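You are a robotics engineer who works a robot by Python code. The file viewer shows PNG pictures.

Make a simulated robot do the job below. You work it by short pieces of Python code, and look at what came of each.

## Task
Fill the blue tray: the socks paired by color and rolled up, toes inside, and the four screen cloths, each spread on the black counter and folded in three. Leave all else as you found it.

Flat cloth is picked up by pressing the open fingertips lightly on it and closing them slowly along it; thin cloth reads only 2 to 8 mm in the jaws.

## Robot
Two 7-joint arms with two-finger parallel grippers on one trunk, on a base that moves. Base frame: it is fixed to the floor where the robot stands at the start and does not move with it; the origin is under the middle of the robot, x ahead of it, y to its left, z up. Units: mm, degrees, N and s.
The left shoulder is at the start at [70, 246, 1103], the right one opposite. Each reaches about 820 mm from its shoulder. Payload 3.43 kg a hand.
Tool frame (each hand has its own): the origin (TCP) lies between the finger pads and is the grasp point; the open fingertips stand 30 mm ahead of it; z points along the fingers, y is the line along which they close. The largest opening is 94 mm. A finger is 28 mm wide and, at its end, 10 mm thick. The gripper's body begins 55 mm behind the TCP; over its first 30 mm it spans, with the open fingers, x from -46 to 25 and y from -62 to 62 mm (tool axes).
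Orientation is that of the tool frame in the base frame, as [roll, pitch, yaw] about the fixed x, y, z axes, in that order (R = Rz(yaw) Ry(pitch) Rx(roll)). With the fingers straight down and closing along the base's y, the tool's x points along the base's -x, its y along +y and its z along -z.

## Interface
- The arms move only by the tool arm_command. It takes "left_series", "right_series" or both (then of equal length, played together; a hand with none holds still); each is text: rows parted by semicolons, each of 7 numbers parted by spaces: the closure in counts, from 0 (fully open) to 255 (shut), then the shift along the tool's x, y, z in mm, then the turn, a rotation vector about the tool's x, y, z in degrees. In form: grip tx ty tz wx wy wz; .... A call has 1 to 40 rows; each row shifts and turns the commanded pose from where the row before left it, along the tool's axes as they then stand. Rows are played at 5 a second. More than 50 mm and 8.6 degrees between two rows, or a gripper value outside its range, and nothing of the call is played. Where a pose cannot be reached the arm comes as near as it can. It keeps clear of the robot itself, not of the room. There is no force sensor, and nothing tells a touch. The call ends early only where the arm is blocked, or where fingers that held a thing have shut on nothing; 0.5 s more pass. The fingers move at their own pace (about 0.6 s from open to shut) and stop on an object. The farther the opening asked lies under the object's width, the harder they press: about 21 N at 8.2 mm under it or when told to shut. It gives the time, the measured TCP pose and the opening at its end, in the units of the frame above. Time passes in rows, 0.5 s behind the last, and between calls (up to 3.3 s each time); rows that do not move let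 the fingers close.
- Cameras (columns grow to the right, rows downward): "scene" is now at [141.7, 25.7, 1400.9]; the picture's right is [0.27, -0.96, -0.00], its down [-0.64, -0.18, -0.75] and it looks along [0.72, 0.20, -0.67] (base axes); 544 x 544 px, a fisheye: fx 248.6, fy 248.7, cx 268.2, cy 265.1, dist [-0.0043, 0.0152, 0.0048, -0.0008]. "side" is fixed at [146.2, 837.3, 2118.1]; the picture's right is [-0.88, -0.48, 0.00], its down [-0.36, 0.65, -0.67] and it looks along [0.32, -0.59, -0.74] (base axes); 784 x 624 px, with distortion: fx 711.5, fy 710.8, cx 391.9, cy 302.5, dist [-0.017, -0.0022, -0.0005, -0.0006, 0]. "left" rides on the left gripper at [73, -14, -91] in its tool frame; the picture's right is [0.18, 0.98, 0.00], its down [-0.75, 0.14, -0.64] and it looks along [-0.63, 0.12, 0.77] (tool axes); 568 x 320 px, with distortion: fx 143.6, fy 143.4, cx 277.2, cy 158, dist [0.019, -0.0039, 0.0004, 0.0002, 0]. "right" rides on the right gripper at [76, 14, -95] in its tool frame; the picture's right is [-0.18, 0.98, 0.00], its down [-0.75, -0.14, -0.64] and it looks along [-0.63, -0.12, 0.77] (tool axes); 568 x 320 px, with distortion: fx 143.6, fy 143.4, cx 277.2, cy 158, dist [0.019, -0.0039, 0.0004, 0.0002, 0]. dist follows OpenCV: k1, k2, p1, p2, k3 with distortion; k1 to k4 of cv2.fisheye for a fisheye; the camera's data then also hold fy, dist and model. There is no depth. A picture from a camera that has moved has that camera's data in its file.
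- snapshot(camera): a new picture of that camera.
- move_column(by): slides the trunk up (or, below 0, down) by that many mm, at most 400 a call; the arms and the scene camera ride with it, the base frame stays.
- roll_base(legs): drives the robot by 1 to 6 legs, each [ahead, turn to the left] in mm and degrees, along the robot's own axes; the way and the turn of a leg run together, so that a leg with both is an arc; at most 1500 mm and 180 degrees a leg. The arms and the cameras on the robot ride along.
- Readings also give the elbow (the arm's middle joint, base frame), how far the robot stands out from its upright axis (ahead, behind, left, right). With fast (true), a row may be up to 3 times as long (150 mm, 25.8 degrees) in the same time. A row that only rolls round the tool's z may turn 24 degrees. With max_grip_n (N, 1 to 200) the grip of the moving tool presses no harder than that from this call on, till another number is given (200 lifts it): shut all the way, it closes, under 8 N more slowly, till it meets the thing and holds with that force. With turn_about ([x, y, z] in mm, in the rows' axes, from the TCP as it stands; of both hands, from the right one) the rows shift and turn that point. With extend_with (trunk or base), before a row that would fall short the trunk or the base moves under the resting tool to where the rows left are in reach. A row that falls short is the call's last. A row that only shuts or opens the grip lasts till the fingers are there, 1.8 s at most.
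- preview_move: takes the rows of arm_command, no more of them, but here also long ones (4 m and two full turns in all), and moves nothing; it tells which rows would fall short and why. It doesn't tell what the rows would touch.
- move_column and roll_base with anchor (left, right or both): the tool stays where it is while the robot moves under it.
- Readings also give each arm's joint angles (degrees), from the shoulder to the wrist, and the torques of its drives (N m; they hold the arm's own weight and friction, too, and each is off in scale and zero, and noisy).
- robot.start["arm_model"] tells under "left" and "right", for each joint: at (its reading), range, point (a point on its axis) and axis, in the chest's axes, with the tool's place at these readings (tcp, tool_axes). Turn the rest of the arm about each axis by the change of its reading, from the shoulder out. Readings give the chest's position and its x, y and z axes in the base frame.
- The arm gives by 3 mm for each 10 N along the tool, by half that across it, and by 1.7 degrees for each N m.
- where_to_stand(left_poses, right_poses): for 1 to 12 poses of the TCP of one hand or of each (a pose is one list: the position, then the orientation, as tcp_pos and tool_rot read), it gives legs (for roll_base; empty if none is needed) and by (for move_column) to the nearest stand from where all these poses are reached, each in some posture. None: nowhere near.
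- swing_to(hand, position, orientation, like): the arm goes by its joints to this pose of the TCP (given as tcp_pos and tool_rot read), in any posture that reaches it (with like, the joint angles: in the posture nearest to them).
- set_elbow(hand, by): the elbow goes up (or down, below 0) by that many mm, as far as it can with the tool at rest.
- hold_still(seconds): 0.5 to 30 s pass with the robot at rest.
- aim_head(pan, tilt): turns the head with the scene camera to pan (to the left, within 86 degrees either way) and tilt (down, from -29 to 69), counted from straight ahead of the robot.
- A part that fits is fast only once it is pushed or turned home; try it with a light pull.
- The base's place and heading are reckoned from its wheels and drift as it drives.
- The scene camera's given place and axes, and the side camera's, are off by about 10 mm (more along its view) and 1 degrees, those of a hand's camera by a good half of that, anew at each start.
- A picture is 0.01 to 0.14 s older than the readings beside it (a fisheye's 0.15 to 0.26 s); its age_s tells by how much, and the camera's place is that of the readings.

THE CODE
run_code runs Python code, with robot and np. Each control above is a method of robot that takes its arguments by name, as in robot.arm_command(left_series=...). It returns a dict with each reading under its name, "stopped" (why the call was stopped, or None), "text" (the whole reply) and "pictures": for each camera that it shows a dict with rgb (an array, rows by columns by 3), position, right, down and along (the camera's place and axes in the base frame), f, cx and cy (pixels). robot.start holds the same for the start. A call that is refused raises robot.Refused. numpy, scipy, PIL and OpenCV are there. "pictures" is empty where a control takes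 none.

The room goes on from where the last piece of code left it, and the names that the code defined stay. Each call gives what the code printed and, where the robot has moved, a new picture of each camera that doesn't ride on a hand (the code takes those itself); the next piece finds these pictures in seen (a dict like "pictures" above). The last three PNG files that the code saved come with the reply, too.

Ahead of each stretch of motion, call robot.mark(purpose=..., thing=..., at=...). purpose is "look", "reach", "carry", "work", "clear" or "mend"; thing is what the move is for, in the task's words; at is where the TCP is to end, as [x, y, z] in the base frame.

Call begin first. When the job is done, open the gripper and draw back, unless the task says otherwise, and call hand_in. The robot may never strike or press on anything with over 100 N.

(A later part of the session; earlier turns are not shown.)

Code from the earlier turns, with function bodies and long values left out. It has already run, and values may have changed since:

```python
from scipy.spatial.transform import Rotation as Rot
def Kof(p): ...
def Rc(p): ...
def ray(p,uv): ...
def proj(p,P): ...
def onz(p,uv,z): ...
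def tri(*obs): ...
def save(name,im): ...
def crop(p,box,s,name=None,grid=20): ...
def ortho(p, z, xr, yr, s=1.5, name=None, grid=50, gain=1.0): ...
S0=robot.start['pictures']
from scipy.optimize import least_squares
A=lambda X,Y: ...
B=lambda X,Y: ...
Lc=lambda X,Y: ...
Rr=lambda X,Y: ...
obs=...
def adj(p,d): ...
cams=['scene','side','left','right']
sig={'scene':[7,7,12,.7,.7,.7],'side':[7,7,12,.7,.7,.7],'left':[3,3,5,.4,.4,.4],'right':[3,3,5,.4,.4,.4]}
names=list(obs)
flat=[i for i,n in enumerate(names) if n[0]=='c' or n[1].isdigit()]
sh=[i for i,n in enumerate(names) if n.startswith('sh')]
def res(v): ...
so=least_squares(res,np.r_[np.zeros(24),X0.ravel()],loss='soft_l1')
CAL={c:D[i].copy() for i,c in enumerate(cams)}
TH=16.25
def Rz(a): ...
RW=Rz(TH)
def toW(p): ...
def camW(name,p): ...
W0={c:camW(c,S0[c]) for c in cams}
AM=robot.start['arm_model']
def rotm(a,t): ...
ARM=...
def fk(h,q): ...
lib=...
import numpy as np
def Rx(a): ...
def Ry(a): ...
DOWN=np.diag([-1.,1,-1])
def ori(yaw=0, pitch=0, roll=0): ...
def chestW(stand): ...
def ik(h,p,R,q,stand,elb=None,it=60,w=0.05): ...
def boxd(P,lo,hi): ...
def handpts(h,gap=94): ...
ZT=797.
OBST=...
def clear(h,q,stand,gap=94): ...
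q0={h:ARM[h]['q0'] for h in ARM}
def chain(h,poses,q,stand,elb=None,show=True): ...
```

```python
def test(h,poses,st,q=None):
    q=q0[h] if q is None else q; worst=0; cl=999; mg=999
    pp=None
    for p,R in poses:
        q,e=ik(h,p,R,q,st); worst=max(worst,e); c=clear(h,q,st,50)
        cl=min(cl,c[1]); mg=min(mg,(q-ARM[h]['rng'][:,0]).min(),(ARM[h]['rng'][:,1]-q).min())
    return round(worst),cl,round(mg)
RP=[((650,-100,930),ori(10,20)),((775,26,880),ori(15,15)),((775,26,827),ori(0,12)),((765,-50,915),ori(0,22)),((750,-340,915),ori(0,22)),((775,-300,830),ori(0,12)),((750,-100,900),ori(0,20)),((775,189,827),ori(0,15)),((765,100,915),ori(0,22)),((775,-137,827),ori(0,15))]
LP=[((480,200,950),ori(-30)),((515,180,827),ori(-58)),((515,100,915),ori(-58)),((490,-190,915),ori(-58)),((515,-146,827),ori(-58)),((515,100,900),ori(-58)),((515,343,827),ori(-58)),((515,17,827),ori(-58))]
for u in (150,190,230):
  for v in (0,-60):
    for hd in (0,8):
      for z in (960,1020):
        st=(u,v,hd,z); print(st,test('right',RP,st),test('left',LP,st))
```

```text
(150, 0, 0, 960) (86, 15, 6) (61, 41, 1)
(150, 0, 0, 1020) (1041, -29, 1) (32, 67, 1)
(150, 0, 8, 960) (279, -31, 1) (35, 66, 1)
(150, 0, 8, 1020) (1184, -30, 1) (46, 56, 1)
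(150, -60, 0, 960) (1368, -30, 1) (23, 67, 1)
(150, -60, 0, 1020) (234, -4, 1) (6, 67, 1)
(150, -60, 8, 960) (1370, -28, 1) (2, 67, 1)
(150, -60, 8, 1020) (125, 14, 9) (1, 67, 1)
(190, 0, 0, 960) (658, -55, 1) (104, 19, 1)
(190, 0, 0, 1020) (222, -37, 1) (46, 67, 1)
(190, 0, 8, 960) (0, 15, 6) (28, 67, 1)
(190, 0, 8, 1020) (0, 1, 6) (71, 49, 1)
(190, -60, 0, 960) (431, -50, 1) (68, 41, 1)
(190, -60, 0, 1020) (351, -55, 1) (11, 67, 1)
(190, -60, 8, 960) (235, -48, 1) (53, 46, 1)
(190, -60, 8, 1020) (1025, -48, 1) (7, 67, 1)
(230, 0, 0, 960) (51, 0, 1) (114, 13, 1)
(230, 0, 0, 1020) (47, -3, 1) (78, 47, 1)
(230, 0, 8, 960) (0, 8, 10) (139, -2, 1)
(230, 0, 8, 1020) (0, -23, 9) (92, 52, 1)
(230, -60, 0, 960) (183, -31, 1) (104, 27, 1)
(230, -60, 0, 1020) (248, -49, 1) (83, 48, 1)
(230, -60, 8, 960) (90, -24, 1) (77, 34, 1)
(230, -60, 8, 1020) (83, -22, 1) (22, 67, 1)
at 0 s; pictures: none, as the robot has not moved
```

```python
lib2='''
Z0={}
for h in ARM:
    t,T,Ps,As=fk(h,np.zeros(7)); As=As/np.linalg.norm(As,axis=1)[:,None]
    qs=np.linspace(2,144,285); Ws=np.array([Ps[3]+rotm(As[3],np.radians(a))@(Ps[5]-Ps[3])-Ps[1] for a in qs]); ds=np.linalg.norm(Ws,axis=1)
    i0=ds.argmax(); Z0[h]=dict(T=T,P=Ps,A=As,qs=qs[i0:][::-1],ds=ds[i0:][::-1])
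def _ang(a,u,v):
    u=u-(u@a)[...,None]*a; v=v-(v@a)[...,None]*a
    return np.arctan2(np.cross(u,v)@a,(u*v).sum(-1))
def _dec(Rm,a1,a2,a3,sg):
    # Rm (n,3,3)=rot(a1)rot(a2)rot(a3)
    v=Rm@a3; c=a1@a2
    al=(c*(a2@a3)-v@a1)/(c*c-1); be=(c*(v@a1)-a2@a3)/(c*c-1); n=np.cross(a1,a2)
    g2=(1-al**2-be**2-2*al*be*c)/(n@n); ok=g2>=0
    z=al[:,None]*a1+be[:,None]*a2+sg*np.sqrt(np.maximum(g2,0))[:,None]*n
    t2=_ang(a2,np.broadcast_to(a3,z.shape),z); t1=_ang(a1,z,v)
    R12=(Rot.from_rotvec(t1[:,None]*a1)*Rot.from_rotvec(t2[:,None]*a2)).as_matrix()
    w=np.cross(a3,a2); w/=np.linalg.norm(w)
    t3=_ang(a3,np.broadcast_to(w,z.shape),(R12.transpose(0,2,1)@Rm)@w)
    return np.degrees(np.c_[t1,t2,t3]),ok
def ikall(h,p,R,stand,n=120):
    c,Rcw=chestW(stand); p=Rcw.T@(np.array(p,float)-c); R=Rcw.T@R; z=Z0[h]; A_=z['A'];P=z['P']
    w=p-190*R[:,2]-P[1]; d=np.linalg.norm(w)
    if d>z['ds'][-1] or d<z['ds'][0]: return np.zeros((0,7)),np.zeros((0,3))
    q4=np.interp(d,z['ds'],z['qs']); R4=rotm(A_[3],np.radians(q4)); w0=P[3]+R4@(P[5]-P[3])-P[1]
    R0=Rot.align_vectors([w/d],[w0/np.linalg.norm(w0)])[0]
    Rs=(Rot.from_rotvec(np.linspace(0,2*np.pi,n,endpoint=False)[:,None]*w/d)*R0).as_matrix()
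    E=(Rs@(P[3]-P[1])+P[1])@Rcw.T+c
    Rw=(Rs@R4).transpose(0,2,1)@(R@z['T'].T); Q=[];EE=[]
    for s1 in(1,-1):
        a,ok1=_dec(Rs,A_[0],A_[1],A_[2],s1)
        for s2 in(1,-1):
            b,ok2=_dec(Rw,A_[4],A_[5],A_[6],s2)
            q=np.c_[a,np.full(n,q4),b]; ok=ok1&ok2&(q>=ARM[h]['rng'][:,0]).all(1)&(q<=ARM[h]['rng'][:,1]).all(1)
            Q.append(q[ok]);EE.append(E[ok])
    return np.vstack(Q),np.vstack(EE)
def marg(h,Q): return np.minimum(Q-ARM[h]['rng'][:,0],ARM[h]['rng'][:,1]-Q).min(-1)
def follow(h,poses,q,stand,show=True,sg6=None):
    out=[]
    for p,R in poses:
        Q,E=ikall(h,p,R,stand)
        if len(Q):
            k=(np.sign(Q[:,5])==(sg6 or np.sign(q[5])))&(marg(h,Q)>2); Q=Q[k];E=E[k]
        if not len(Q):
            if show: print(h,np.round(p),'NONE')
            out.append(None); continue
        i=(((Q-q)**2).sum(1)+20*np.maximum(0,15-marg(h,Q))**2).argmin(); q=Q[i]; c=clear(h,q,stand,50)
        if show: print(h,np.round(p),q.round(),'m',marg(h,q).round(),c,'elbz',E[:,2].min().round(),E[:,2].max().round())
        out.append((q,c))
    return out
'''
exec(lib2)
import warnings; warnings.filterwarnings('ignore')
Q,E=ikall('left',robot.start['left_tcp_pos'],Rot.from_euler('xyz',robot.start['left_tool_rot'],degrees=True).as_matrix(),(0,0,0,1102.6)); print(Q[((Q-q0['left'])**2).sum(1).argmin()].round(1))
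def test(h,poses,st):
    o=follow(h,poses,q0[h],st,False)
    return [i for i,x in enumerate(o) if x is None],min(x[1][1] for x in o if x),round(min(marg(h,x[0]) for x in o if x))
for u in (160,200):
  for v in (0,-50):
    for hd in (0,8,15):
      for z in (960,1020):
        st=(u,v,hd,z); print(st,test('right',RP,st),test('left',LP,st))
```

```text
[165.9  14.3  31.8  56.5  87.5 160.1 128.4]
(160, 0, 0, 960) ([7], 15, 11) ([], 46, 2)
(160, 0, 0, 1020) ([7], 14, 13) ([], 67, 3)
(160, 0, 8, 960) ([7], 15, 25) ([3], 67, 2)
(160, 0, 8, 1020) ([7], 10, 22) ([3], 67, 5)
(160, 0, 15, 960) ([], 15, 17) ([3, 4], 67, 6)
(160, 0, 15, 1020) ([], 9, 15) ([3, 4], 67, 4)
(160, -50, 0, 960) ([7, 8], 15, 12) ([], 67, 7)
(160, -50, 0, 1020) ([7, 8], 15, 12) ([], 67, 2)
(160, -50, 8, 960) ([7], 15, 14) ([], 67, 5)
(160, -50, 8, 1020) ([7], 4, 15) ([], 67, 2)
(160, -50, 15, 960) ([7], 15, 24) ([], 67, 2)
(160, -50, 15, 1020) ([7], 2, 20) ([3], 67, 3)
(200, 0, 0, 960) ([7], 15, 15) ([1], 36, 3)
(200, 0, 0, 1020) ([7], 7, 17) ([0, 1], 46, 2)
(200, 0, 8, 960) ([], 15, 8) ([3], 48, 5)
(200, 0, 8, 1020) ([], 3, 9) ([3], 63, 3)
(200, 0, 15, 960) ([], 15, 13) ([3, 4], 67, 3)
(200, 0, 15, 1020) ([], -24, 8) ([3, 4], 67, 7)
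(200, -50, 0, 960) ([7], 15, 6) ([1], 39, 4)
(200, -50, 0, 1020) ([7], 5, 8) ([0, 1], 59, 3)
(200, -50, 8, 960) ([7], 15, 19) ([], 67, 4)
(200, -50, 8, 1020) ([7], -5, 19) ([], 51, 2)
(200, -50, 15, 960) ([], 13, 10) ([], 67, 2)
(200, -50, 15, 1020) ([], -12, 9) ([3], 67, 3)
at 0 s; pictures: none, as the robot has not moved
```

```python
RP1=[((560,-200,950),ori(0,20)),((775,26,880),ori(0,15)),((775,26,827),ori(0,12)),((765,-50,915),ori(0,22)),((750,-340,915),ori(0,22)),((775,-300,830),ori(0,12))]
LP1=[((480,200,950),ori(-30)),((515,180,827),ori(-50)),((515,100,915),ori(-50)),((490,-190,915),ori(-50)),((515,-146,827),ori(-50))]
RP2=[((750,-100,900),ori(0,20)),((775,189,827),ori(0,12)),((765,100,915),ori(0,22)),((750,-177,915),ori(0,22)),((775,-137,827),ori(0,12))]
LP2=[((515,100,900),ori(-50)),((515,343,827),ori(-50)),((490,-27,915),ori(-50)),((515,17,827),ori(-50))]
def strokes(u,v,yaw): return [((u,v,827),ori(yaw,0,0)),((u,v,825),ori(yaw,0,-40)),((u,v,860),ori(yaw,0,10)),((u,v,835),ori(yaw,0,65))]
for st in [(130,-60,0,980),(150,-60,0,980),(150,-60,5,980),(130,-80,5,980)]:
    print(st,test('right',RP1,st),test('left',LP1,st))
for st in [(150,-60,25,980),(180,-50,22,980),(170,-50,28,980)]:
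    print(st,test('right',RP2,st),test('left',LP2,st))
for st in [(150,-60,0,980),(150,-60,10,980),(150,-60,25,980),(180,-50,22,980),(150,-60,25,1100)]:
  for (u,v,yaw) in [(505,40,32),(540,0,0),(505,-120,32),(540,-120,0)]:
    print(st,(u,v,yaw),test('right',[((560,-200,950),ori(0,20))]+strokes(u,v,yaw),st),test('left',[((480,200,950),ori(-30))]+strokes(u,v,yaw),st))
```

```text
(130, -60, 0, 980) ([1, 2], 23, 20) ([], 67, 4)
(150, -60, 0, 980) ([], 23, 8) ([], 67, 4)
(150, -60, 5, 980) ([], 23, 12) ([], 67, 2)
(130, -80, 5, 980) ([], 23, 8) ([], 67, 5)
(150, -60, 25, 980) ([], 11, 18) ([], 76, 10)
(180, -50, 22, 980) ([], -5, 19) ([], 76, 11)
(170, -50, 28, 980) ([], -12, 22) ([], 76, 9)
(150, -60, 0, 980) (505, 40, 32) ([], -42, 3) ([2], 5, 9)
(150, -60, 0, 980) (540, 0, 0) ([], -8, 3) ([], 5, 5)
(150, -60, 0, 980) (505, -120, 32) ([], 5, 16) ([4], 30, 9)
(150, -60, 0, 980) (540, -120, 0) ([], 5, 15) ([4], 30, 9)
(150, -60, 10, 980) (505, 40, 32) ([], -5, 8) ([4], 30, 3)
(150, -60, 10, 980) (540, 0, 0) ([], 5, 8) ([4], 30, 9)
(150, -60, 10, 980) (505, -120, 32) ([], 5, 8) ([4], 30, 9)
(150, -60, 10, 980) (540, -120, 0) ([], 5, 7) ([4], 30, 9)
(150, -60, 25, 980) (505, 40, 32) ([0], 5, 14) ([4], 30, 14)
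(150, -60, 25, 980) (540, 0, 0) ([0, 4], 30, 14) ([4], 30, 14)
(150, -60, 25, 980) (505, -120, 32) ([0, 1, 3], -20, 3) ([3, 4], 30, 4)
(150, -60, 25, 980) (540, -120, 0) ([0, 1, 3, 4], 27, 18) ([3, 4], 30, 2)
(180, -50, 22, 980) (505, 40, 32) ([0], -6, 11) ([4], 30, 9)
(180, -50, 22, 980) (540, 0, 0) ([0, 4], 30, 11) ([4], 30, 11)
(180, -50, 22, 980) (505, -120, 32) ([0, 1, 2, 3], -33, 3) ([3, 4], 30, 6)
(180, -50, 22, 980) (540, -120, 0) ([0, 1, 3, 4], 15, 15) ([3, 4], 30, 4)
(150, -60, 25, 1100) (505, 40, 32) ([0], -40, 15) ([4], 30, 8)
(150, -60, 25, 1100) (540, 0, 0) ([0], 5, 9) ([4], 30, 3)
(150, -60, 25, 1100) (505, -120, 32) ([0, 1, 3], -42, 9) ([3, 4], 30, 2)
(150, -60, 25, 1100) (540, -120, 0) ([0, 3], -30, 4) ([3, 4], 30, 2)
at 0 s; pictures: none, as the robot has not moved
```

```python
lib3='''
from scipy.interpolate import PchipInterpolator
G=dict(th=16.25,t=np.zeros(3))
def b2w(p): return Rz(-G['th'])@(np.array(p,float)-G['t'])
def w2b(p): return Rz(G['th'])@np.array(p,float)+G['t']
def eul(e): return Rot.from_euler('xyz',e,degrees=True).as_matrix()
LAST=dict(robot.start)
def meas(h): return b2w(LAST[h+'_tcp_pos']),Rz(-G['th'])@eul(LAST[h+'_tool_rot'])
def stand():
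    c=b2w(LAST['chest position']); a=LAST['chest axes'][0]
    return (c[0],c[1],np.degrees(np.arctan2(a[1],a[0]))-G['th'],c[2])
CMD={}   # commanded pose in base frame
GAP={'left':94.,'right':94.}
def sync(hs=('left','right')):
    for h in hs: CMD[h]=(np.array(LAST[h+'_tcp_pos'],float),eul(LAST[h+'_tool_rot']))
def cmd(h): return b2w(CMD[h][0]),Rz(-G['th'])@CMD[h][1]
def ypr(R):
    M=R@DOWN; a=Rot.from_matrix(M).as_euler('ZXY',degrees=True); return np.array([a[0],-a[2],a[1]]).round(1)
def upd(r):
    LAST.update({k:v for k,v in r.items() if k!='pictures'})
    if r.get('stopped'): print('STOPPED:',r['stopped'])
    return r
def status():
    st=stand(); print('t',LAST['time'],'stand',np.round(st,1))
    for h in('left','right'):
        p,R=meas(h); q=np.array(LAST[h+'_joint angles'])
        print(h,p.round(1),'ypr',ypr(R),'gap',LAST[h+'_finger_gap'],'dcmd',(p-cmd(h)[0]).round(1),'q',q.round(),clear(h,q,st,GAP[h]))
def samples(h,wps,start=None):
    # wps: (rows, pos|None, R|None, gap|None)
    p,R=cmd(h) if start is None else start; g=GAP[h]; T=[0];P=[p];Rs=[R];Gs=[g]
    for w in wps:
        w=list(w)+[None]*(4-len(w))
        T.append(T[-1]+w[0]); P.append(P[-1] if w[1] is None else np.array(w[1],float)); Rs.append(Rs[-1] if w[2] is None else w[2]); Gs.append(Gs[-1] if w[3] is None else w[3])
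    tt=np.arange(1,T[-1]+1); P=np.array(P)
    Pp=PchipInterpolator(T,P)(tt) if len(T)>2 else P[0]+np.outer(tt/T[-1],P[1]-P[0])
    from scipy.spatial.transform import Slerp
    RR=Slerp(T,Rot.from_matrix(np.array(Rs)))(tt).as_matrix()
    return list(zip(Pp,RR,np.interp(tt,T,Gs)))
def cnt(g): return int(np.clip(round(255*(1-g/94.)),0,255))
def rows(h,S,start=None):
    p,R=cmd(h) if start is None else start; out=[]; mx=[0,0]
    for p2,R2,g in S:
        d=R.T@(p2-p); w=Rot.from_matrix(R.T@R2).as_rotvec(degrees=True)
        mx=[max(mx[0],np.linalg.norm(d)),max(mx[1],np.linalg.norm(w))]
        out.append('%d %.2f %.2f %.2f %.3f %.3f %.3f'%(cnt(g),*d,*w)); p,R=p2,R2
    return '; '.join(out),np.round(mx,1)
def check(h,S,st=None,q=None):
    st=st or stand(); q=np.array(LAST[h+'_joint angles']) if q is None else q
    o=follow(h,[(p,R) for p,R,g in S],q,st,False)
    bad=[i for i,x in enumerate(o) if x is None]; ok=[(i,x) for i,x in enumerate(o) if x]
    if not ok: print(h,'unreachable'); return False
    cl=[(clear(h,x[0],st,max(S[i][2],5))[:2],i) for i,x in ok]; c=min(cl,key=lambda a:a[0][1])
    qq=np.array([q]+[x[0] for i,x in ok])
    print(h,'rows',len(S),'bad',bad,'clear',c,'margin',marg(h,qq[1:]).min().round(),'maxdq',np.abs(np.diff(qq,axis=0)).max().round(),'qend',qq[-1].round(),'elb',ok[-1][1][1][2])
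    return not bad
def go(left=None,right=None,dry=False,quiet=False,**kw):
    SS={h:(samples(h,w) if not isinstance(w,dict) else w['S']) for h,w in(('left',left),('right',right)) if w}
    n=max(len(s) for s in SS.values())
    for h in SS: SS[h]=SS[h]+[SS[h][-1]]*(n-len(SS[h]))
    a={}
    for h,S in SS.items():
        a[h+'_series'],mx=rows(h,S)
        if dry: print(h,'max step',mx); check(h,S)
    if dry:
        r=robot.preview_move(**a); print(r['text'][:500]); return r
    r=upd(robot.arm_command(**a,**kw))
    for h,S in SS.items():
        GAP[h]=S[-1][2]; CMD[h]=(w2b(S[-1][0]),Rz(G['th'])@S[-1][1])
    if r.get('stopped'): print(r['text'][:700]); sync(tuple(SS))
    if not quiet: status()
    return r
PICS=[]
def toW(p):
    q=dict(p); q['position']=b2w(p['position'])
    for k in('right','down','along'): q[k]=Rz(-G['th'])@np.array(p[k],float)
    return q
def snap(c):
    r=robot.snapshot(camera=c); p=r['pictures'][c]; PICS.append((c,p,dict(G),dict(LAST))); return camW(c,p)
def camW(c,p):
    if c=='side':
        q=adj(p,CAL[c]); q['position']=Rz(-16.25)@q['position']
        for k in('right','down','along'): q[k]=Rz(-16.25)@q[k]
        return q
    return toW(adj(p,CAL[c]))
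def mark(purpose,thing,at): robot.mark(purpose=purpose,thing=thing,at=[round(float(x),1) for x in w2b(at)])
'''
exec(lib3); sync(); status()
st1=(152,-32,2,980)
print(test('right',RP1,st1),test('left',LP1,st1))
_=follow('left',LP1,q0['left'],st1); _=follow('right',RP1,q0['right'],st1)
def rel(p,R,sa,sb):
    ca,Ra=chestW(sa); cb,Rb=chestW(sb); M=Rb@Ra.T
    return M@(np.array(p,float)-ca)+cb,M@R
pl,Rl=rel((490,175,935),ori(-35),st1,stand()); pr,Rr_=rel((570,-130,935),ori(0,20),st1,stand())
print(pl,pr)
go(left=[(12,pl,Rl,55)],right=[(12,pr,Rr_,55)],dry=True);
```

```text
t 0.0 stand [ 2.0000e-01 -1.0000e-01 -1.6200e+01  1.1026e+03]
left [ 481.    89.3 1358.1] ypr [-16.2  -0.2  -0. ] gap 94.0 dcmd [0. 0. 0.] q [166.  15.  33.  57.  86. 160. 128.] ('shelf', 154, array([ 243.,  247., 1372.]))
right [ 353.1 -279.  1353.7] ypr [-16.5   0.2  -0.2] gap 94.0 dcmd [0. 0. 0.] q [ 165.   16.   45.   62.   43. -158.  100.] ('shelf', 256, array([  72., -341., 1371.]))
([], 23, 12) ([], 40, 2)
left [480 200 950] [138.  68.  72. 132.  79. 122. 170.] m 2.0 ('shelf', 83, array([ 302.,  477., 1075.])) elbz 979.0 1154.0
left [515 180 827] [116.  64.  70. 133.  69. 103. 162.] m 10.0 ('top', 85, array([ 346.,  469., 1038.])) elbz 874.0 1249.0
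left [515 100 915] [107.  47.  96. 124.  68. 122. 165.] m 7.0 ('shelf', 67, array([ 415.,  415., 1046.])) elbz 947.0 1240.0
left [ 490 -190  915] [ 89. -15. 111.  83.  28. 145. 167.] m 5.0 ('shelf', 88, array([489., 123., 984.])) elbz 959.0 984.0
left [ 515 -146  827] [ 71.  -6. 111.  93.  11. 148. 160.] m 12.0 ('top', 40, array([488., 167., 897.])) elbz 879.0 1143.0
right [ 560 -200  950] [150.  56.  58. 132. -44. -95.  98.] m 12.0 ('shelf', 73, array([ 342., -499., 1130.])) elbz 949.0 1192.0
right [775  26 880] [112.  -4.  65.  53. -42. -90.  80.] m 19.0 ('wall', 30, array([ 499., -221., 1078.])) elbz 923.0 1128.0
right [775  26 827] [107.  -4.  65.  51. -44. -88.  79.] m 19.0 ('wall', 26, array([ 507., -217., 1050.])) elbz 901.0 1100.0
right [765 -50 915] [121.  14.  64.  77. -51. -84.  84.] m 37.0 ('shelf', 31, array([ 484., -311., 1119.])) elbz 891.0 1195.0
right [ 750 -340  915] [129.  58.  58.  95. -58. -86.  61.] m 41.0 ('trayR', 30, array([ 385., -502., 1078.])) elbz 915.0 1231.0
right [ 775 -300  830] [116.  45.  58.  83. -53. -83.  59.] m 54.0 ('trayR', 23, array([ 442., -457., 1063.])) elbz 874.0 1179.0
[ 386.01522257   90.68238673 1057.6       ] [ 366.47619169 -224.02895128 1057.6       ]
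left max step [26.3  3.1]
left rows 12 bad [] clear (('shelf', 117), 6) margin 7.0 maxdq 16.0 qend [ 86.  59. 123. 131.  47. 150. 157.] elb [ 367.  395. 1106.]
right max step [25.1  1.7]
right rows 12 bad [] clear (('shelf', 204), 7) margin 10.0 maxdq 16.0 qend [134.  44.  72. 126. -48. -96. 109.] elb [ 111. -477. 1254.]
every row is in reach
at 0 s; pictures: scene, side
```

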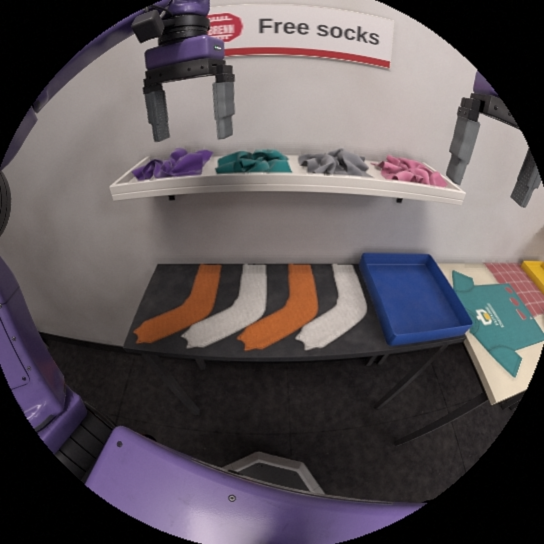

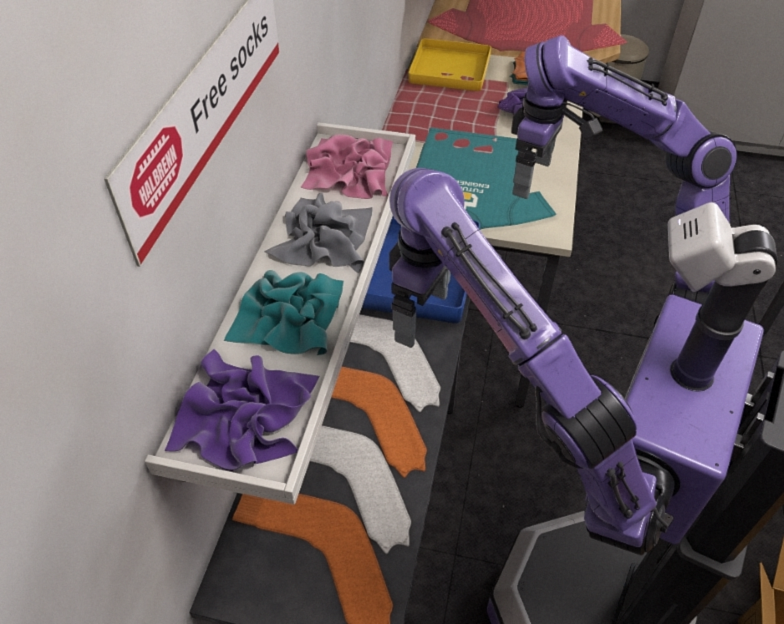

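```python
pl,Rl=rel((495,170,940),ori(-25),st1,stand()); pr,Rr_=rel((570,-130,935),ori(0,20),st1,stand())
mark('reach','white sock',(515,180,827))
go(left=[(10,pl,Rl,52)],right=[(10,pr,Rr_,52)])
a=[snap('left'),snap('right')]
r=upd(robot.move_column(by=980-stand()[3])); sync(); status()
b=[snap('left'),snap('right')]
save('a.png',np.vstack([np.hstack([x['rgb'] for x in a]),np.hstack([x['rgb'] for x in b])]))
```

```text
t 2.7 stand [   0.     0.   -16.2 1102.8]
left [ 388.9   84.9 1062.4] ypr [-43.4  -0.   -0.1] gap 51.8 dcmd [-0.3  0.5 -0.2] q [ 96.  60. 113. 130.  57. 141. 172.] ('shelf', 153, array([ 363.,  397., 1132.]))
right [ 366.  -223.7 1057.3] ypr [-18.3  20.    0.1] gap 52.1 dcmd [-0.4  0.4 -0.3] q [144.  41.  63. 126. -46. -88. 104.] ('shelf', 213, array([  95., -462., 1284.]))
t 4.8 stand [-1.000e-01  0.000e+00 -1.620e+01  9.798e+02]
left [389.2  85.  940.6] ypr [-43.2   0.1   0. ] gap 51.8 dcmd [0. 0. 0.] q [ 96.  60. 113. 129.  56. 141. 172.] ('top', 170, array([ 363.,  397., 1009.]))
right [ 366.3 -223.5  935.8] ypr [-18.3  20.    0.1] gap 52.1 dcmd [0. 0. 0.] q [144.  41.  63. 126. -46. -88. 104.] ('trayR', 146, array([  95., -461., 1162.]))
at 5 s; pictures: scene, side, a.png
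```

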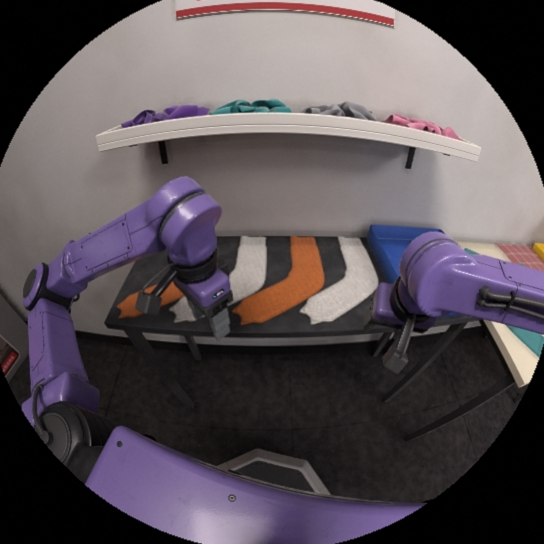

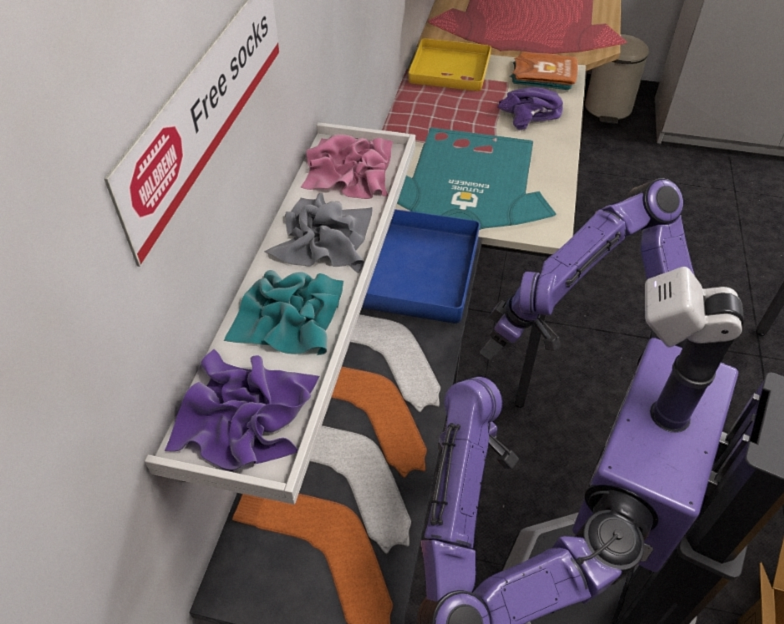

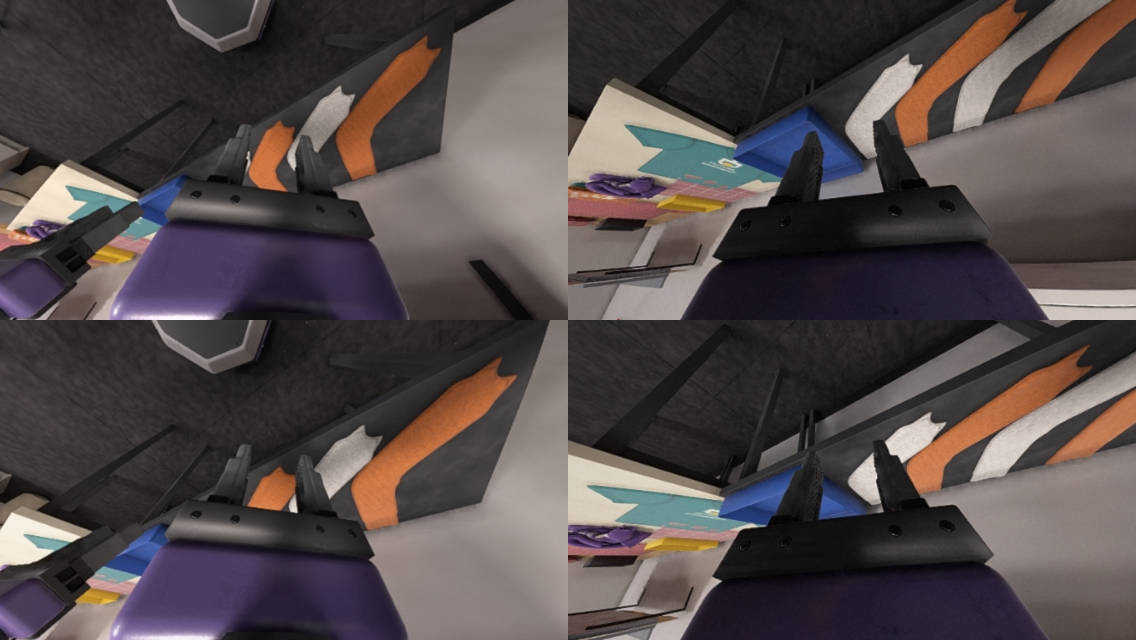

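```python
S1=dict(seen); HP={'l1':PICS[0][1],'r1':PICS[1][1],'l2':PICS[2][1],'r2':PICS[3][1]}
im=np.vstack([np.hstack([crop(HP['l1'],(220,10,470,200),3),crop(HP['r1'],(150,0,500,190),3)]),np.hstack([crop(HP['l2'],(300,20,550,210),3),crop(HP['r2'],(200,10,550,200),3)])])
save('a.png',np.clip(255*(im/255.)**.75,0,255).astype(np.uint8))
im=crop(S1['scene'],(90,100,490,350),3.5); save('b.png',np.clip(255*(im/255.)**.75,0,255).astype(np.uint8))
im=crop(S1['side'],(350,190,580,480),3.5); save('c.png',np.clip(255*(im/255.)**.75,0,255).astype(np.uint8))
```

```text
at 5 s; pictures: a.png, b.png, c.png
```

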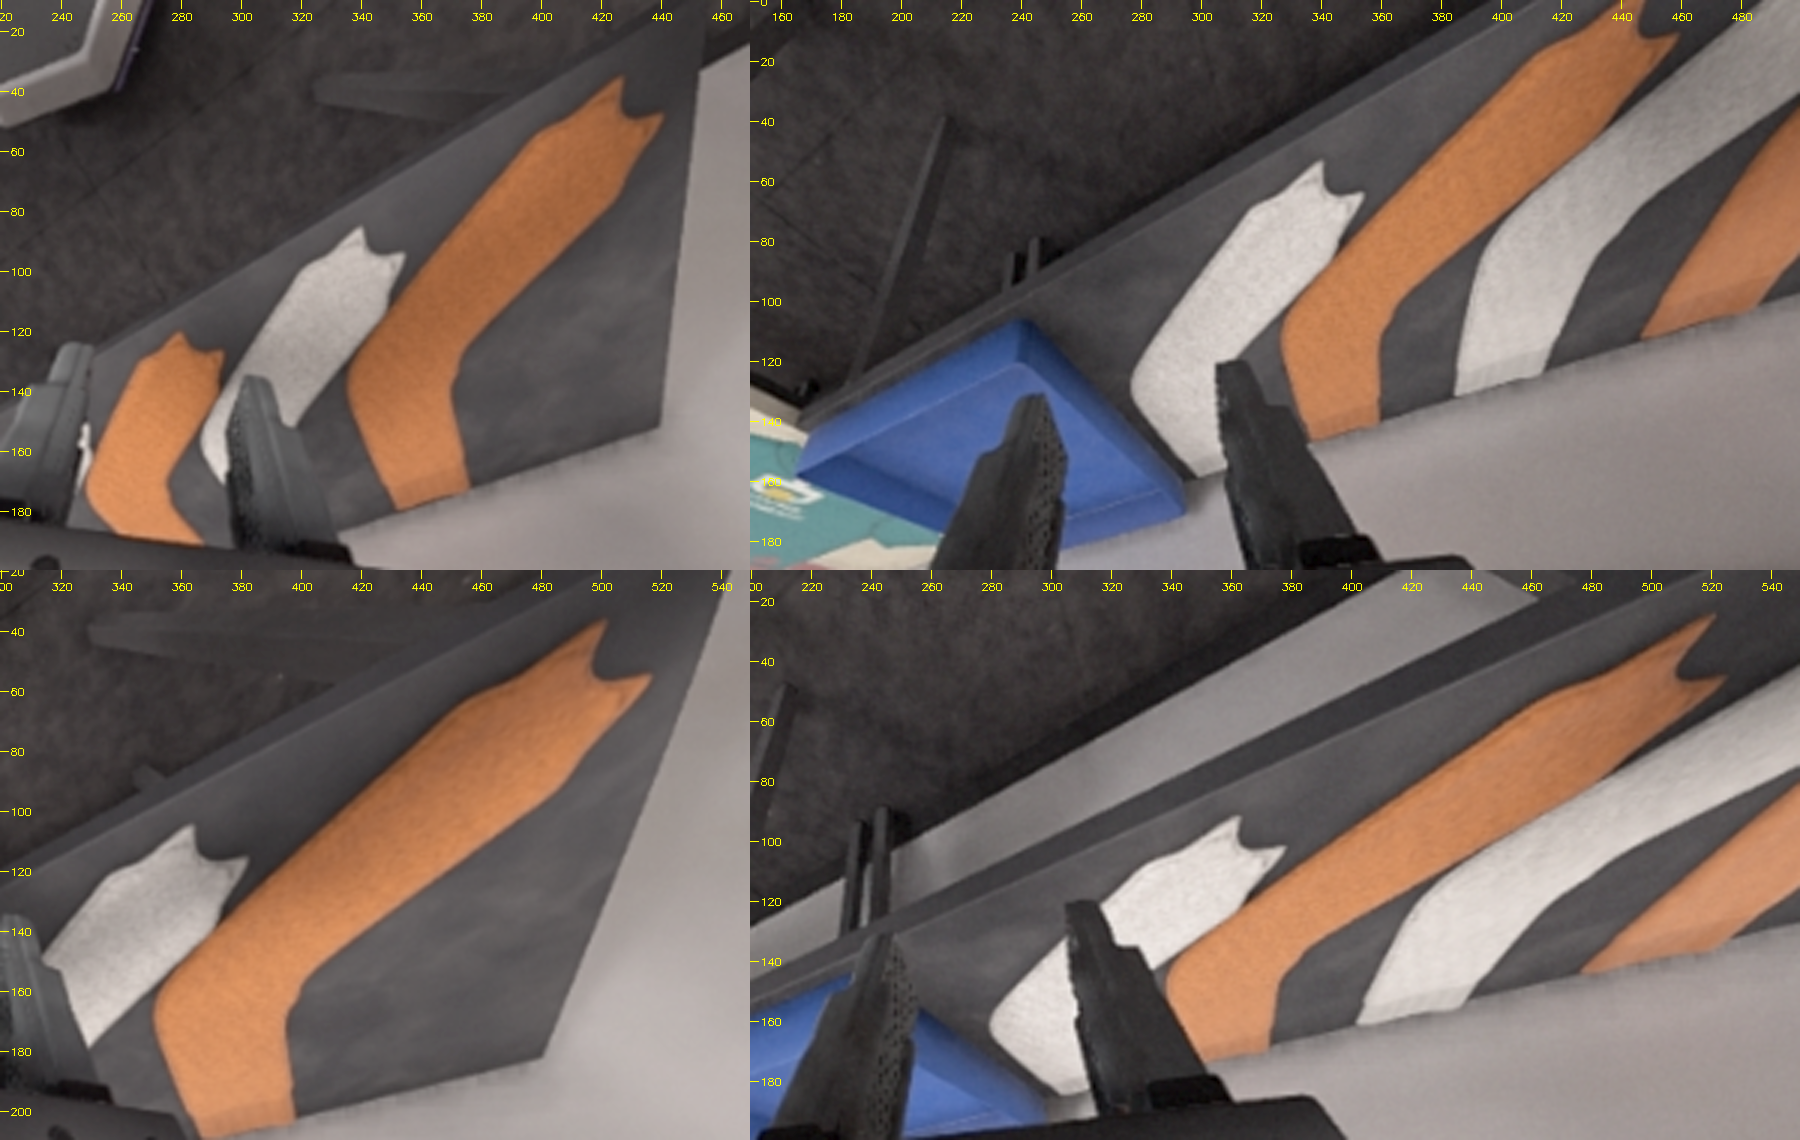

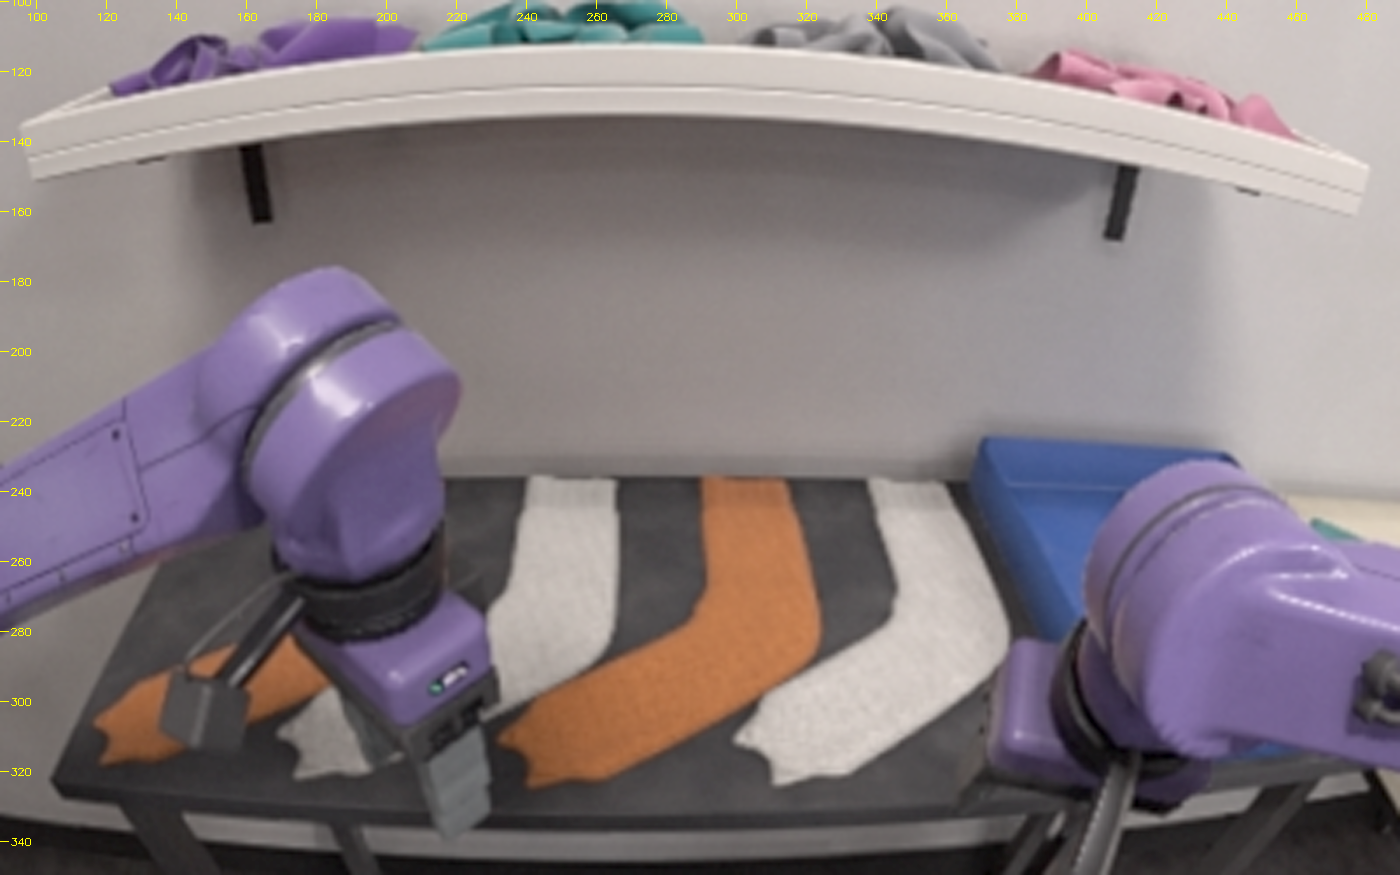

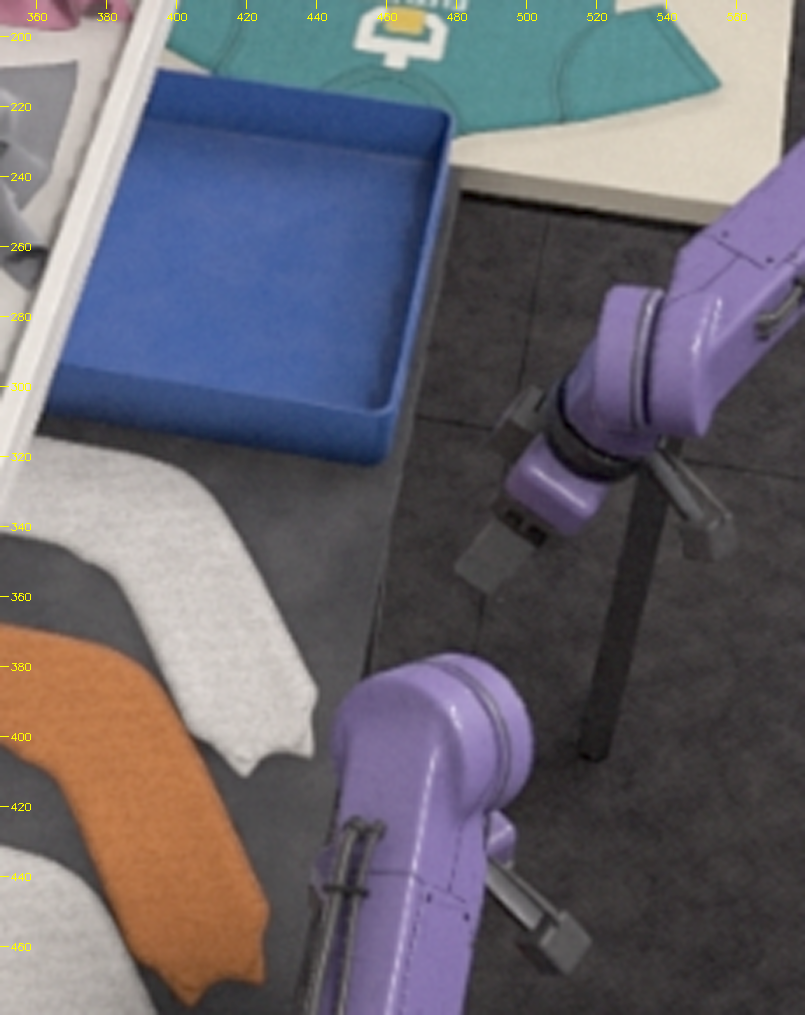

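```python
f=lambda x0,y0,s,ox=0,oy=0:(lambda X,Y:(x0+(X-ox)/s-.5,y0+(Y-oy)/s-.5))
l1=f(220,10,3);r1=f(150,0,3,750);l2=f(300,20,3,0,570);r2=f(200,10,3,750,570);sc1=f(90,100,3.5);sd1=f(350,190,3.5)
add={'s1a':dict(l1=l1(665,113),l2=l2(653,675),sc1=sc1(92,724)),'s1b':dict(l1=l1(624,74),l2=l2(607,618),sc1=sc1(101,765)),
's2a':dict(l1=l1(405,252),l2=l2(248,857),sc1=sc1(276,735)),'s2b':dict(l1=l1(361,227),l2=l2(193,824),sc1=sc1(294,779)),
's3a':dict(l1=l1(224,351),r1=r1(1680,33),r2=r2(1727,676),sc1=sc1(496,739)),'s3b':dict(l1=l1(181,331),r2=r2(1716,613),sc1=sc1(528,787)),
's4a':dict(r1=r1(1365,193),r2=r2(1286,846),sc1=sc1(734,738)),'s4b':dict(r1=r1(1323,160),r2=r2(1240,816),sc1=sc1(773,785)),
'cFL':dict(l1=l1(660,427),l2=l2(543,1058)),'cNL':dict(sc1=sc1(51,779)),
's1cL':dict(l1=l1(469,488),l2=l2(296,1117),r1=r1(1757,307)),'s1cR':dict(l1=l1(398,510),l2=l2(201,1138),r1=r1(1642,339),r2=r2(1580,973)),
's2cL':dict(r1=r1(1542,374),r2=r2(1465,1005),sc1=sc1(528,478)),
'shNL':dict(sc1=sc1(21,125)),'shNR':dict(sc1=sc1(1369,168))}
VP=dict(S0); VP.update(HP); VP['sc1']=S1['scene']
vc=dict(scene='scene',side='side',left='left',right='right',l1='left',l2='left',r1='right',r2='right',sc1='scene')
for k in add: obs[k].update(add[k])
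# fingertip outer corners seen by side and scene cameras (tool frame points)
def tp(rd,h,x): return np.array(rd[h+'_tcp_pos'])+eul(rd[h+'_tool_rot'])@np.array(x,float)
known=[('side',sd1(455,570),tp(LAST,'right',(-14,36,30))),('side',sd1(488,594),tp(LAST,'right',(14,36,30))),
 ('sc1',sc1(448,838),tp(LAST,'left',(14,-36,30))),('sc1',sc1(490,813),tp(LAST,'left',(-14,-36,30)))]
for v,uv,X in known: print(v,np.round(uv,1),proj(adj(VP[v],CAL[vc[v]]),X).round(1))
def res(v):
    D=v[:24].reshape(4,6); X=v[24:].reshape(-1,3); r=[]
    P={k:adj(VP[k],D[cams.index(vc[k])]) for k in VP}
    for i,c in enumerate(cams): r+=list(D[i]/sig[c])
    for i,k in enumerate(names):
        for c,uv in obs[k].items(): r+=list((proj(P[c],X[i])[0]-uv)/.5)
    for vv,uv,Xk in known: r+=list((proj(P[vv],Xk)[0]-uv)/1.5)
    r+=list((X[flat,2]-X[flat,2].mean())/1.5); r+=list((X[sh,2]-X[sh,2].mean())/1)
    return np.array(r)
so=least_squares(res,so.x,loss='soft_l1')
D=so.x[:24].reshape(4,6); print(D.round(2)); 
C=np.linalg.inv(so.jac.T@so.jac); sd=np.sqrt(np.diag(C))
LM={}
for i,(n,x) in enumerate(zip(names,so.x[24:].reshape(-1,3))): LM[n]=RW.T@x; print(n,(RW.T@x).round(1),sd[24+3*i:27+3*i].round(1))
print(sd[:24].reshape(4,6).round(2)); print(np.abs(so.fun).max(), so.cost)
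CAL={c:D[i].copy() for i,c in enumerate(cams)}
```

```text
side [479.5 352.4] [[481.4 351.8]]
side [488.9 359.2] [[492.1 359.5]]
sc1 [217.5 338.9] [[214.9 343.1]]
sc1 [229.5 331.8] [[227.3 333.3]]
[[  1.99   7.03   4.47  -0.24   0.41   0.37]
 [ -3.37 -11.9    4.29   0.91   0.09   0.28]
 [  3.07  -2.39 -16.46   0.27  -0.39   0.86]
 [ -0.16  -1.74   6.24  -0.35  -0.53  -0.21]]
cFL [826.2 419.2 796.8] [3.  2.6 2.8]
cNL [448.1 412.  800.1] [2.2 2.3 2.7]
s1a [504.3 397.4 800.2] [2.2 2.3 2.6]
s1b [467.5 374.2 799.7] [2.1 2.2 2.7]
s2a [505.  234.5 799.6] [1.9 1.7 2.5]
s2b [467.6 210.4 800.4] [1.8 1.6 2.5]
s3a [506.2  71.7 799.8] [1.7 1.6 2.4]
s3b [468.8  47.4 800.5] [1.7 1.6 2.4]
s4a [507.1 -90.8 800.2] [2.  1.6 2.4]
s4b [ 469.3 -114.5  800.8] [1.9 1.6 2.4]
s1cL [814.8 237.5 801.8] [2.6 2.4 2.6]
s1cR [813.3 155.7 800.7] [2.5 2.7 2.4]
s2cL [813.5  74.5 803.5] [3.2 3.  3. ]
shNL [ 610.2  346.1 1217.6] [2.3 2.5 2.4]
shNR [ 614.3 -507.4 1216.5] [3.4 3.  2.4]
shFL [ 831.8  338.3 1217.3] [2.9 2.7 2.5]
shFR [ 829.7 -502.5 1217. ] [3.7 3.5 2.5]
tblN [ 209.3 -669.8  795.4] [ 4.9 10.7 11. ]
[[2.04 2.27 2.18 0.17 0.21 0.17]
 [5.62 5.36 4.03 0.18 0.23 0.22]
 [1.94 1.75 2.1  0.13 0.2  0.19]
 [1.78 2.35 2.13 0.13 0.17 0.2 ]]
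3.2917676504952276 61.78420757405609
at 5 s; pictures: none, as the robot has not moved
```

```python
for h,v,fn,pts in(('left','l2',l1,[(243,376),(268,378),(92,346),(60,344)]),('right','r2',r1,[(1217,362),(1247,360),(1045,394),(1017,396)])):
    X=[tp(LAST,h,(14,y,30)) for y in(26,36,-26,-36)]
    print(h,'seen',np.round([fn(*p) for p in pts],1).tolist())
    print(' raw',proj(VP[v],X).round(1).tolist()); print(' cal',proj(adj(VP[v],CAL[h]),X).round(1).tolist())
for h,fn,pts in(('left',Lc,[(637,279),(655,280),(458,243),(441,243)]),('right',Rr,[(657,874),(679,872),(458,911),(440,912)])):
    X=[tp(robot.start,h,(14,y,30)) for y in(47,57,-47,-57)]
    print(h,'seen',np.round([fn(*p) for p in pts],1).tolist())
    print(' raw',proj(S0[h],X).round(1).tolist()); print(' cal',proj(adj(S0[h],CAL[h]),X).round(1).tolist())
save('a.png',np.vstack([crop(HP['l2'],(150,100,400,260),5),crop(HP['r2'],(150,100,400,260),5)]))
```

```text
left seen [[300.5, 134.8], [308.8, 135.5], [250.2, 124.8], [239.5, 124.2]]
 raw [[306.0, 128.4], [316.2, 130.1], [250.1, 118.7], [238.7, 116.7]]
 cal [[299.3, 133.5], [308.4, 135.2], [249.6, 124.4], [239.5, 122.5]]
right seen [[305.2, 120.2], [315.2, 119.5], [247.8, 130.8], [238.5, 131.5]]
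 raw [[301.1, 120.0], [312.0, 118.1], [247.7, 129.1], [237.9, 130.8]]
 cal [[301.0, 121.0], [312.3, 119.0], [245.0, 130.6], [234.8, 132.4]]
left seen [[318.0, 139.0], [327.0, 139.5], [228.5, 121.0], [220.0, 121.0]]
 raw [[327.6, 131.8], [337.4, 133.5], [226.0, 114.1], [214.1, 112.0]]
 cal [[318.5, 136.8], [327.3, 138.5], [228.3, 120.1], [217.7, 118.1]]
right seen [[328.0, 116.5], [339.0, 115.5], [228.5, 135.0], [219.5, 135.5]]
 raw [[324.3, 116.2], [335.6, 114.2], [227.5, 132.8], [218.0, 134.4]]
 cal [[325.1, 117.0], [336.9, 115.0], [223.8, 134.5], [213.9, 136.2]]
at 5 s; pictures: a.png
```

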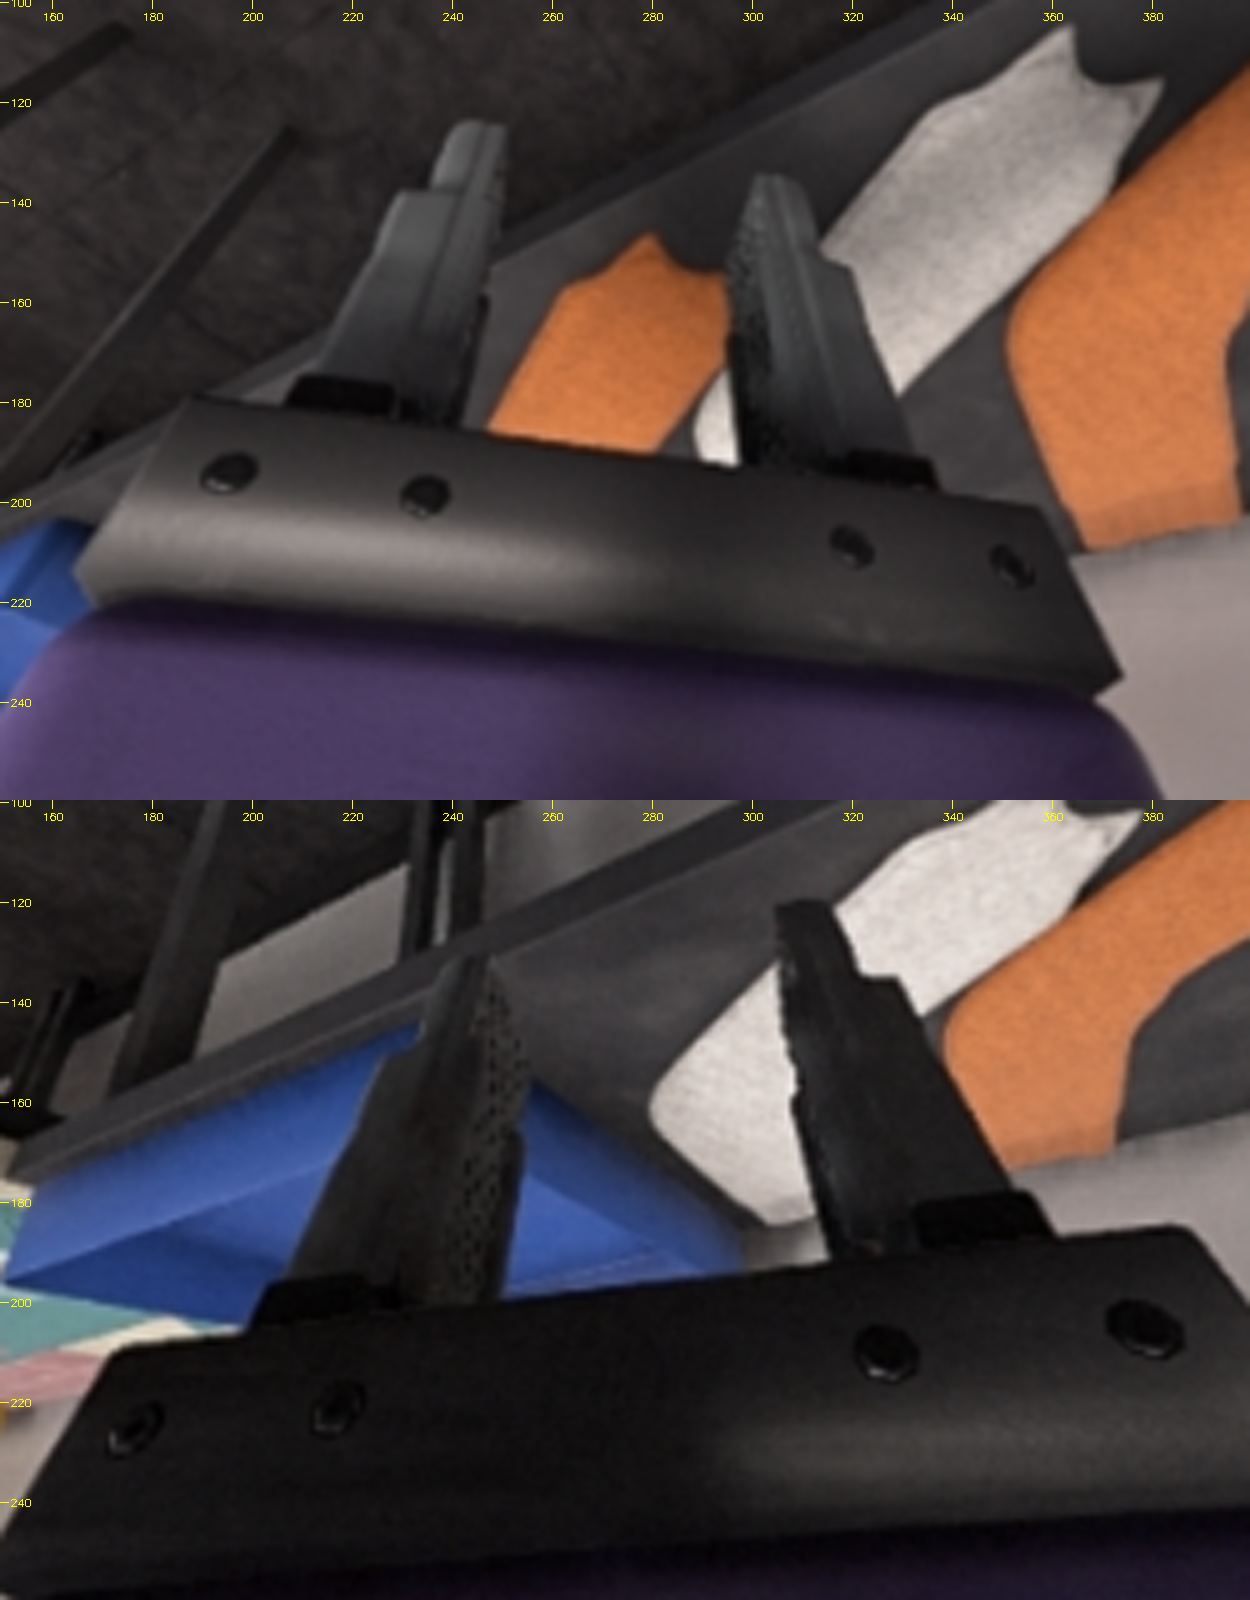

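```python
known2=[]
for h,v,fn,pts in(('left','l2',l1,[(243,374),(92,346)]),('right','r2',r1,[(1217,361),(1045,394)])):
    for y,p in zip((26,-26),pts): known2.append((v,fn(*p),tp(LAST,h,(13.3,y,29.5))))
for h,fn,pts in(('left',Lc,[(637,278),(458,243)]),('right',Rr,[(657,874),(458,911)])):
    for y,p in zip((47,-47),pts): known2.append((h,fn(*p),tp(robot.start,h,(13.3,y,29.5))))
sig['left']=sig['right']=[4,4,10,.55,.55,.55]; sig['scene']=sig['side']=[8,8,15,.9,.9,.9]
res0=res
def res2(v):
    D=v[:24].reshape(4,6)
    return np.r_[res0(v),np.concatenate([(proj(adj(VP[vv],D[cams.index(vc[vv])]),Xk)[0]-uv)/.8 for vv,uv,Xk in known2])]
so=least_squares(res2,so.x,loss='soft_l1')
D=so.x[:24].reshape(4,6); print(D.round(2)); 
C=np.linalg.inv(so.jac.T@so.jac); sd=np.sqrt(np.diag(C))
for i,(n,x) in enumerate(zip(names,so.x[24:].reshape(-1,3))): LM[n]=RW.T@x; print(n,(RW.T@x).round(1),sd[24+3*i:27+3*i].round(1))
print(so.fun[-16:].round(1), so.cost)
CAL={c:D[i].copy() for i,c in enumerate(cams)}
ZT=799.
W0={c:camW(c,S0[c]) for c in cams}; W1={c:camW(c,S1[c]) for c in S1}
ortho(W0['scene'],800,(420,860),(-720,450),1.3,'a.png',gain=1.4)
for n,o in {'trNL':dict(scene=sc1(0,0),side=sd1(388,413)),'trNR':dict(side=sd1(453,110))}.items(): print(n,[onz(W1['side'],o['side'],z).round() for z in (845,855)])
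print(onz(W1['side'],[sd1(380,464),sd1(48,415),sd1(436,165),sd1(140,120)],800).round())
```

```text
[[  2.92   6.87   3.05  -0.26   0.39   0.35]
 [ -2.96 -14.08   2.16   0.94   0.09   0.26]
 [  2.74  -2.24 -17.23   0.32  -0.34   0.85]
 [ -3.26  -0.56   5.68  -0.4   -0.59  -0.29]]
cFL [826.8 418.9 797.1] [2.3 2.1 1.9]
cNL [448.2 411.8 800.2] [1.8 2.1 1.9]
s1a [504.4 397.2 800.4] [1.6 2.  1.8]
s1b [467.5 374.1 799.9] [1.4 2.  1.9]
s2a [504.9 234.1 799.9] [1.3 1.1 1.6]
s2b [467.5 210.  800.6] [1.2 1.  1.6]
s3a [506.1  70.9 800. ] [1.1 1.  1.3]
s3b [468.6  46.6 800.7] [1.  1.  1.3]
s4a [507.2 -92.3 800. ] [1.4 0.9 1.5]
s4b [ 469.2 -116.1  800.5] [1.2 0.8 1.5]
s1cL [815.4 236.9 802.1] [1.9 1.8 1.7]
s1cR [813.8 154.9 801.2] [2.  2.1 1.5]
s2cL [813.9  73.5 803.9] [2.9 2.6 2.6]
shNL [ 610.3  345.4 1218.5] [1.9 2.  1.6]
shNR [ 614.2 -509.4 1217.3] [2.9 2.5 1.6]
shFL [ 832.5  337.6 1218.2] [2.5 2.3 1.8]
shFR [ 829.9 -504.5 1217.9] [3.2 2.9 1.7]
tblN [ 208.3 -671.8  795.4] [ 4.1 10.  10.4]
[-1.2  0.1 -0.1  0.4 -1.2  1.3  0.7 -0.3  0.8 -1.3  0.5 -0.1  0.3  0.5
 -1.5 -0.7] 63.5581615398921
trNL [array([[ 464., -369.,  845.]]), array([[ 464., -360.,  855.]])]
trNR [array([[ 465., -683.,  845.]]), array([[ 464., -672.,  855.]])]
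[[ 465. -361.  800.]
 [ 701. -353.  800.]
 [ 472. -668.  800.]
 [ 706. -667.  800.]]
at 5 s; pictures: a.png
```

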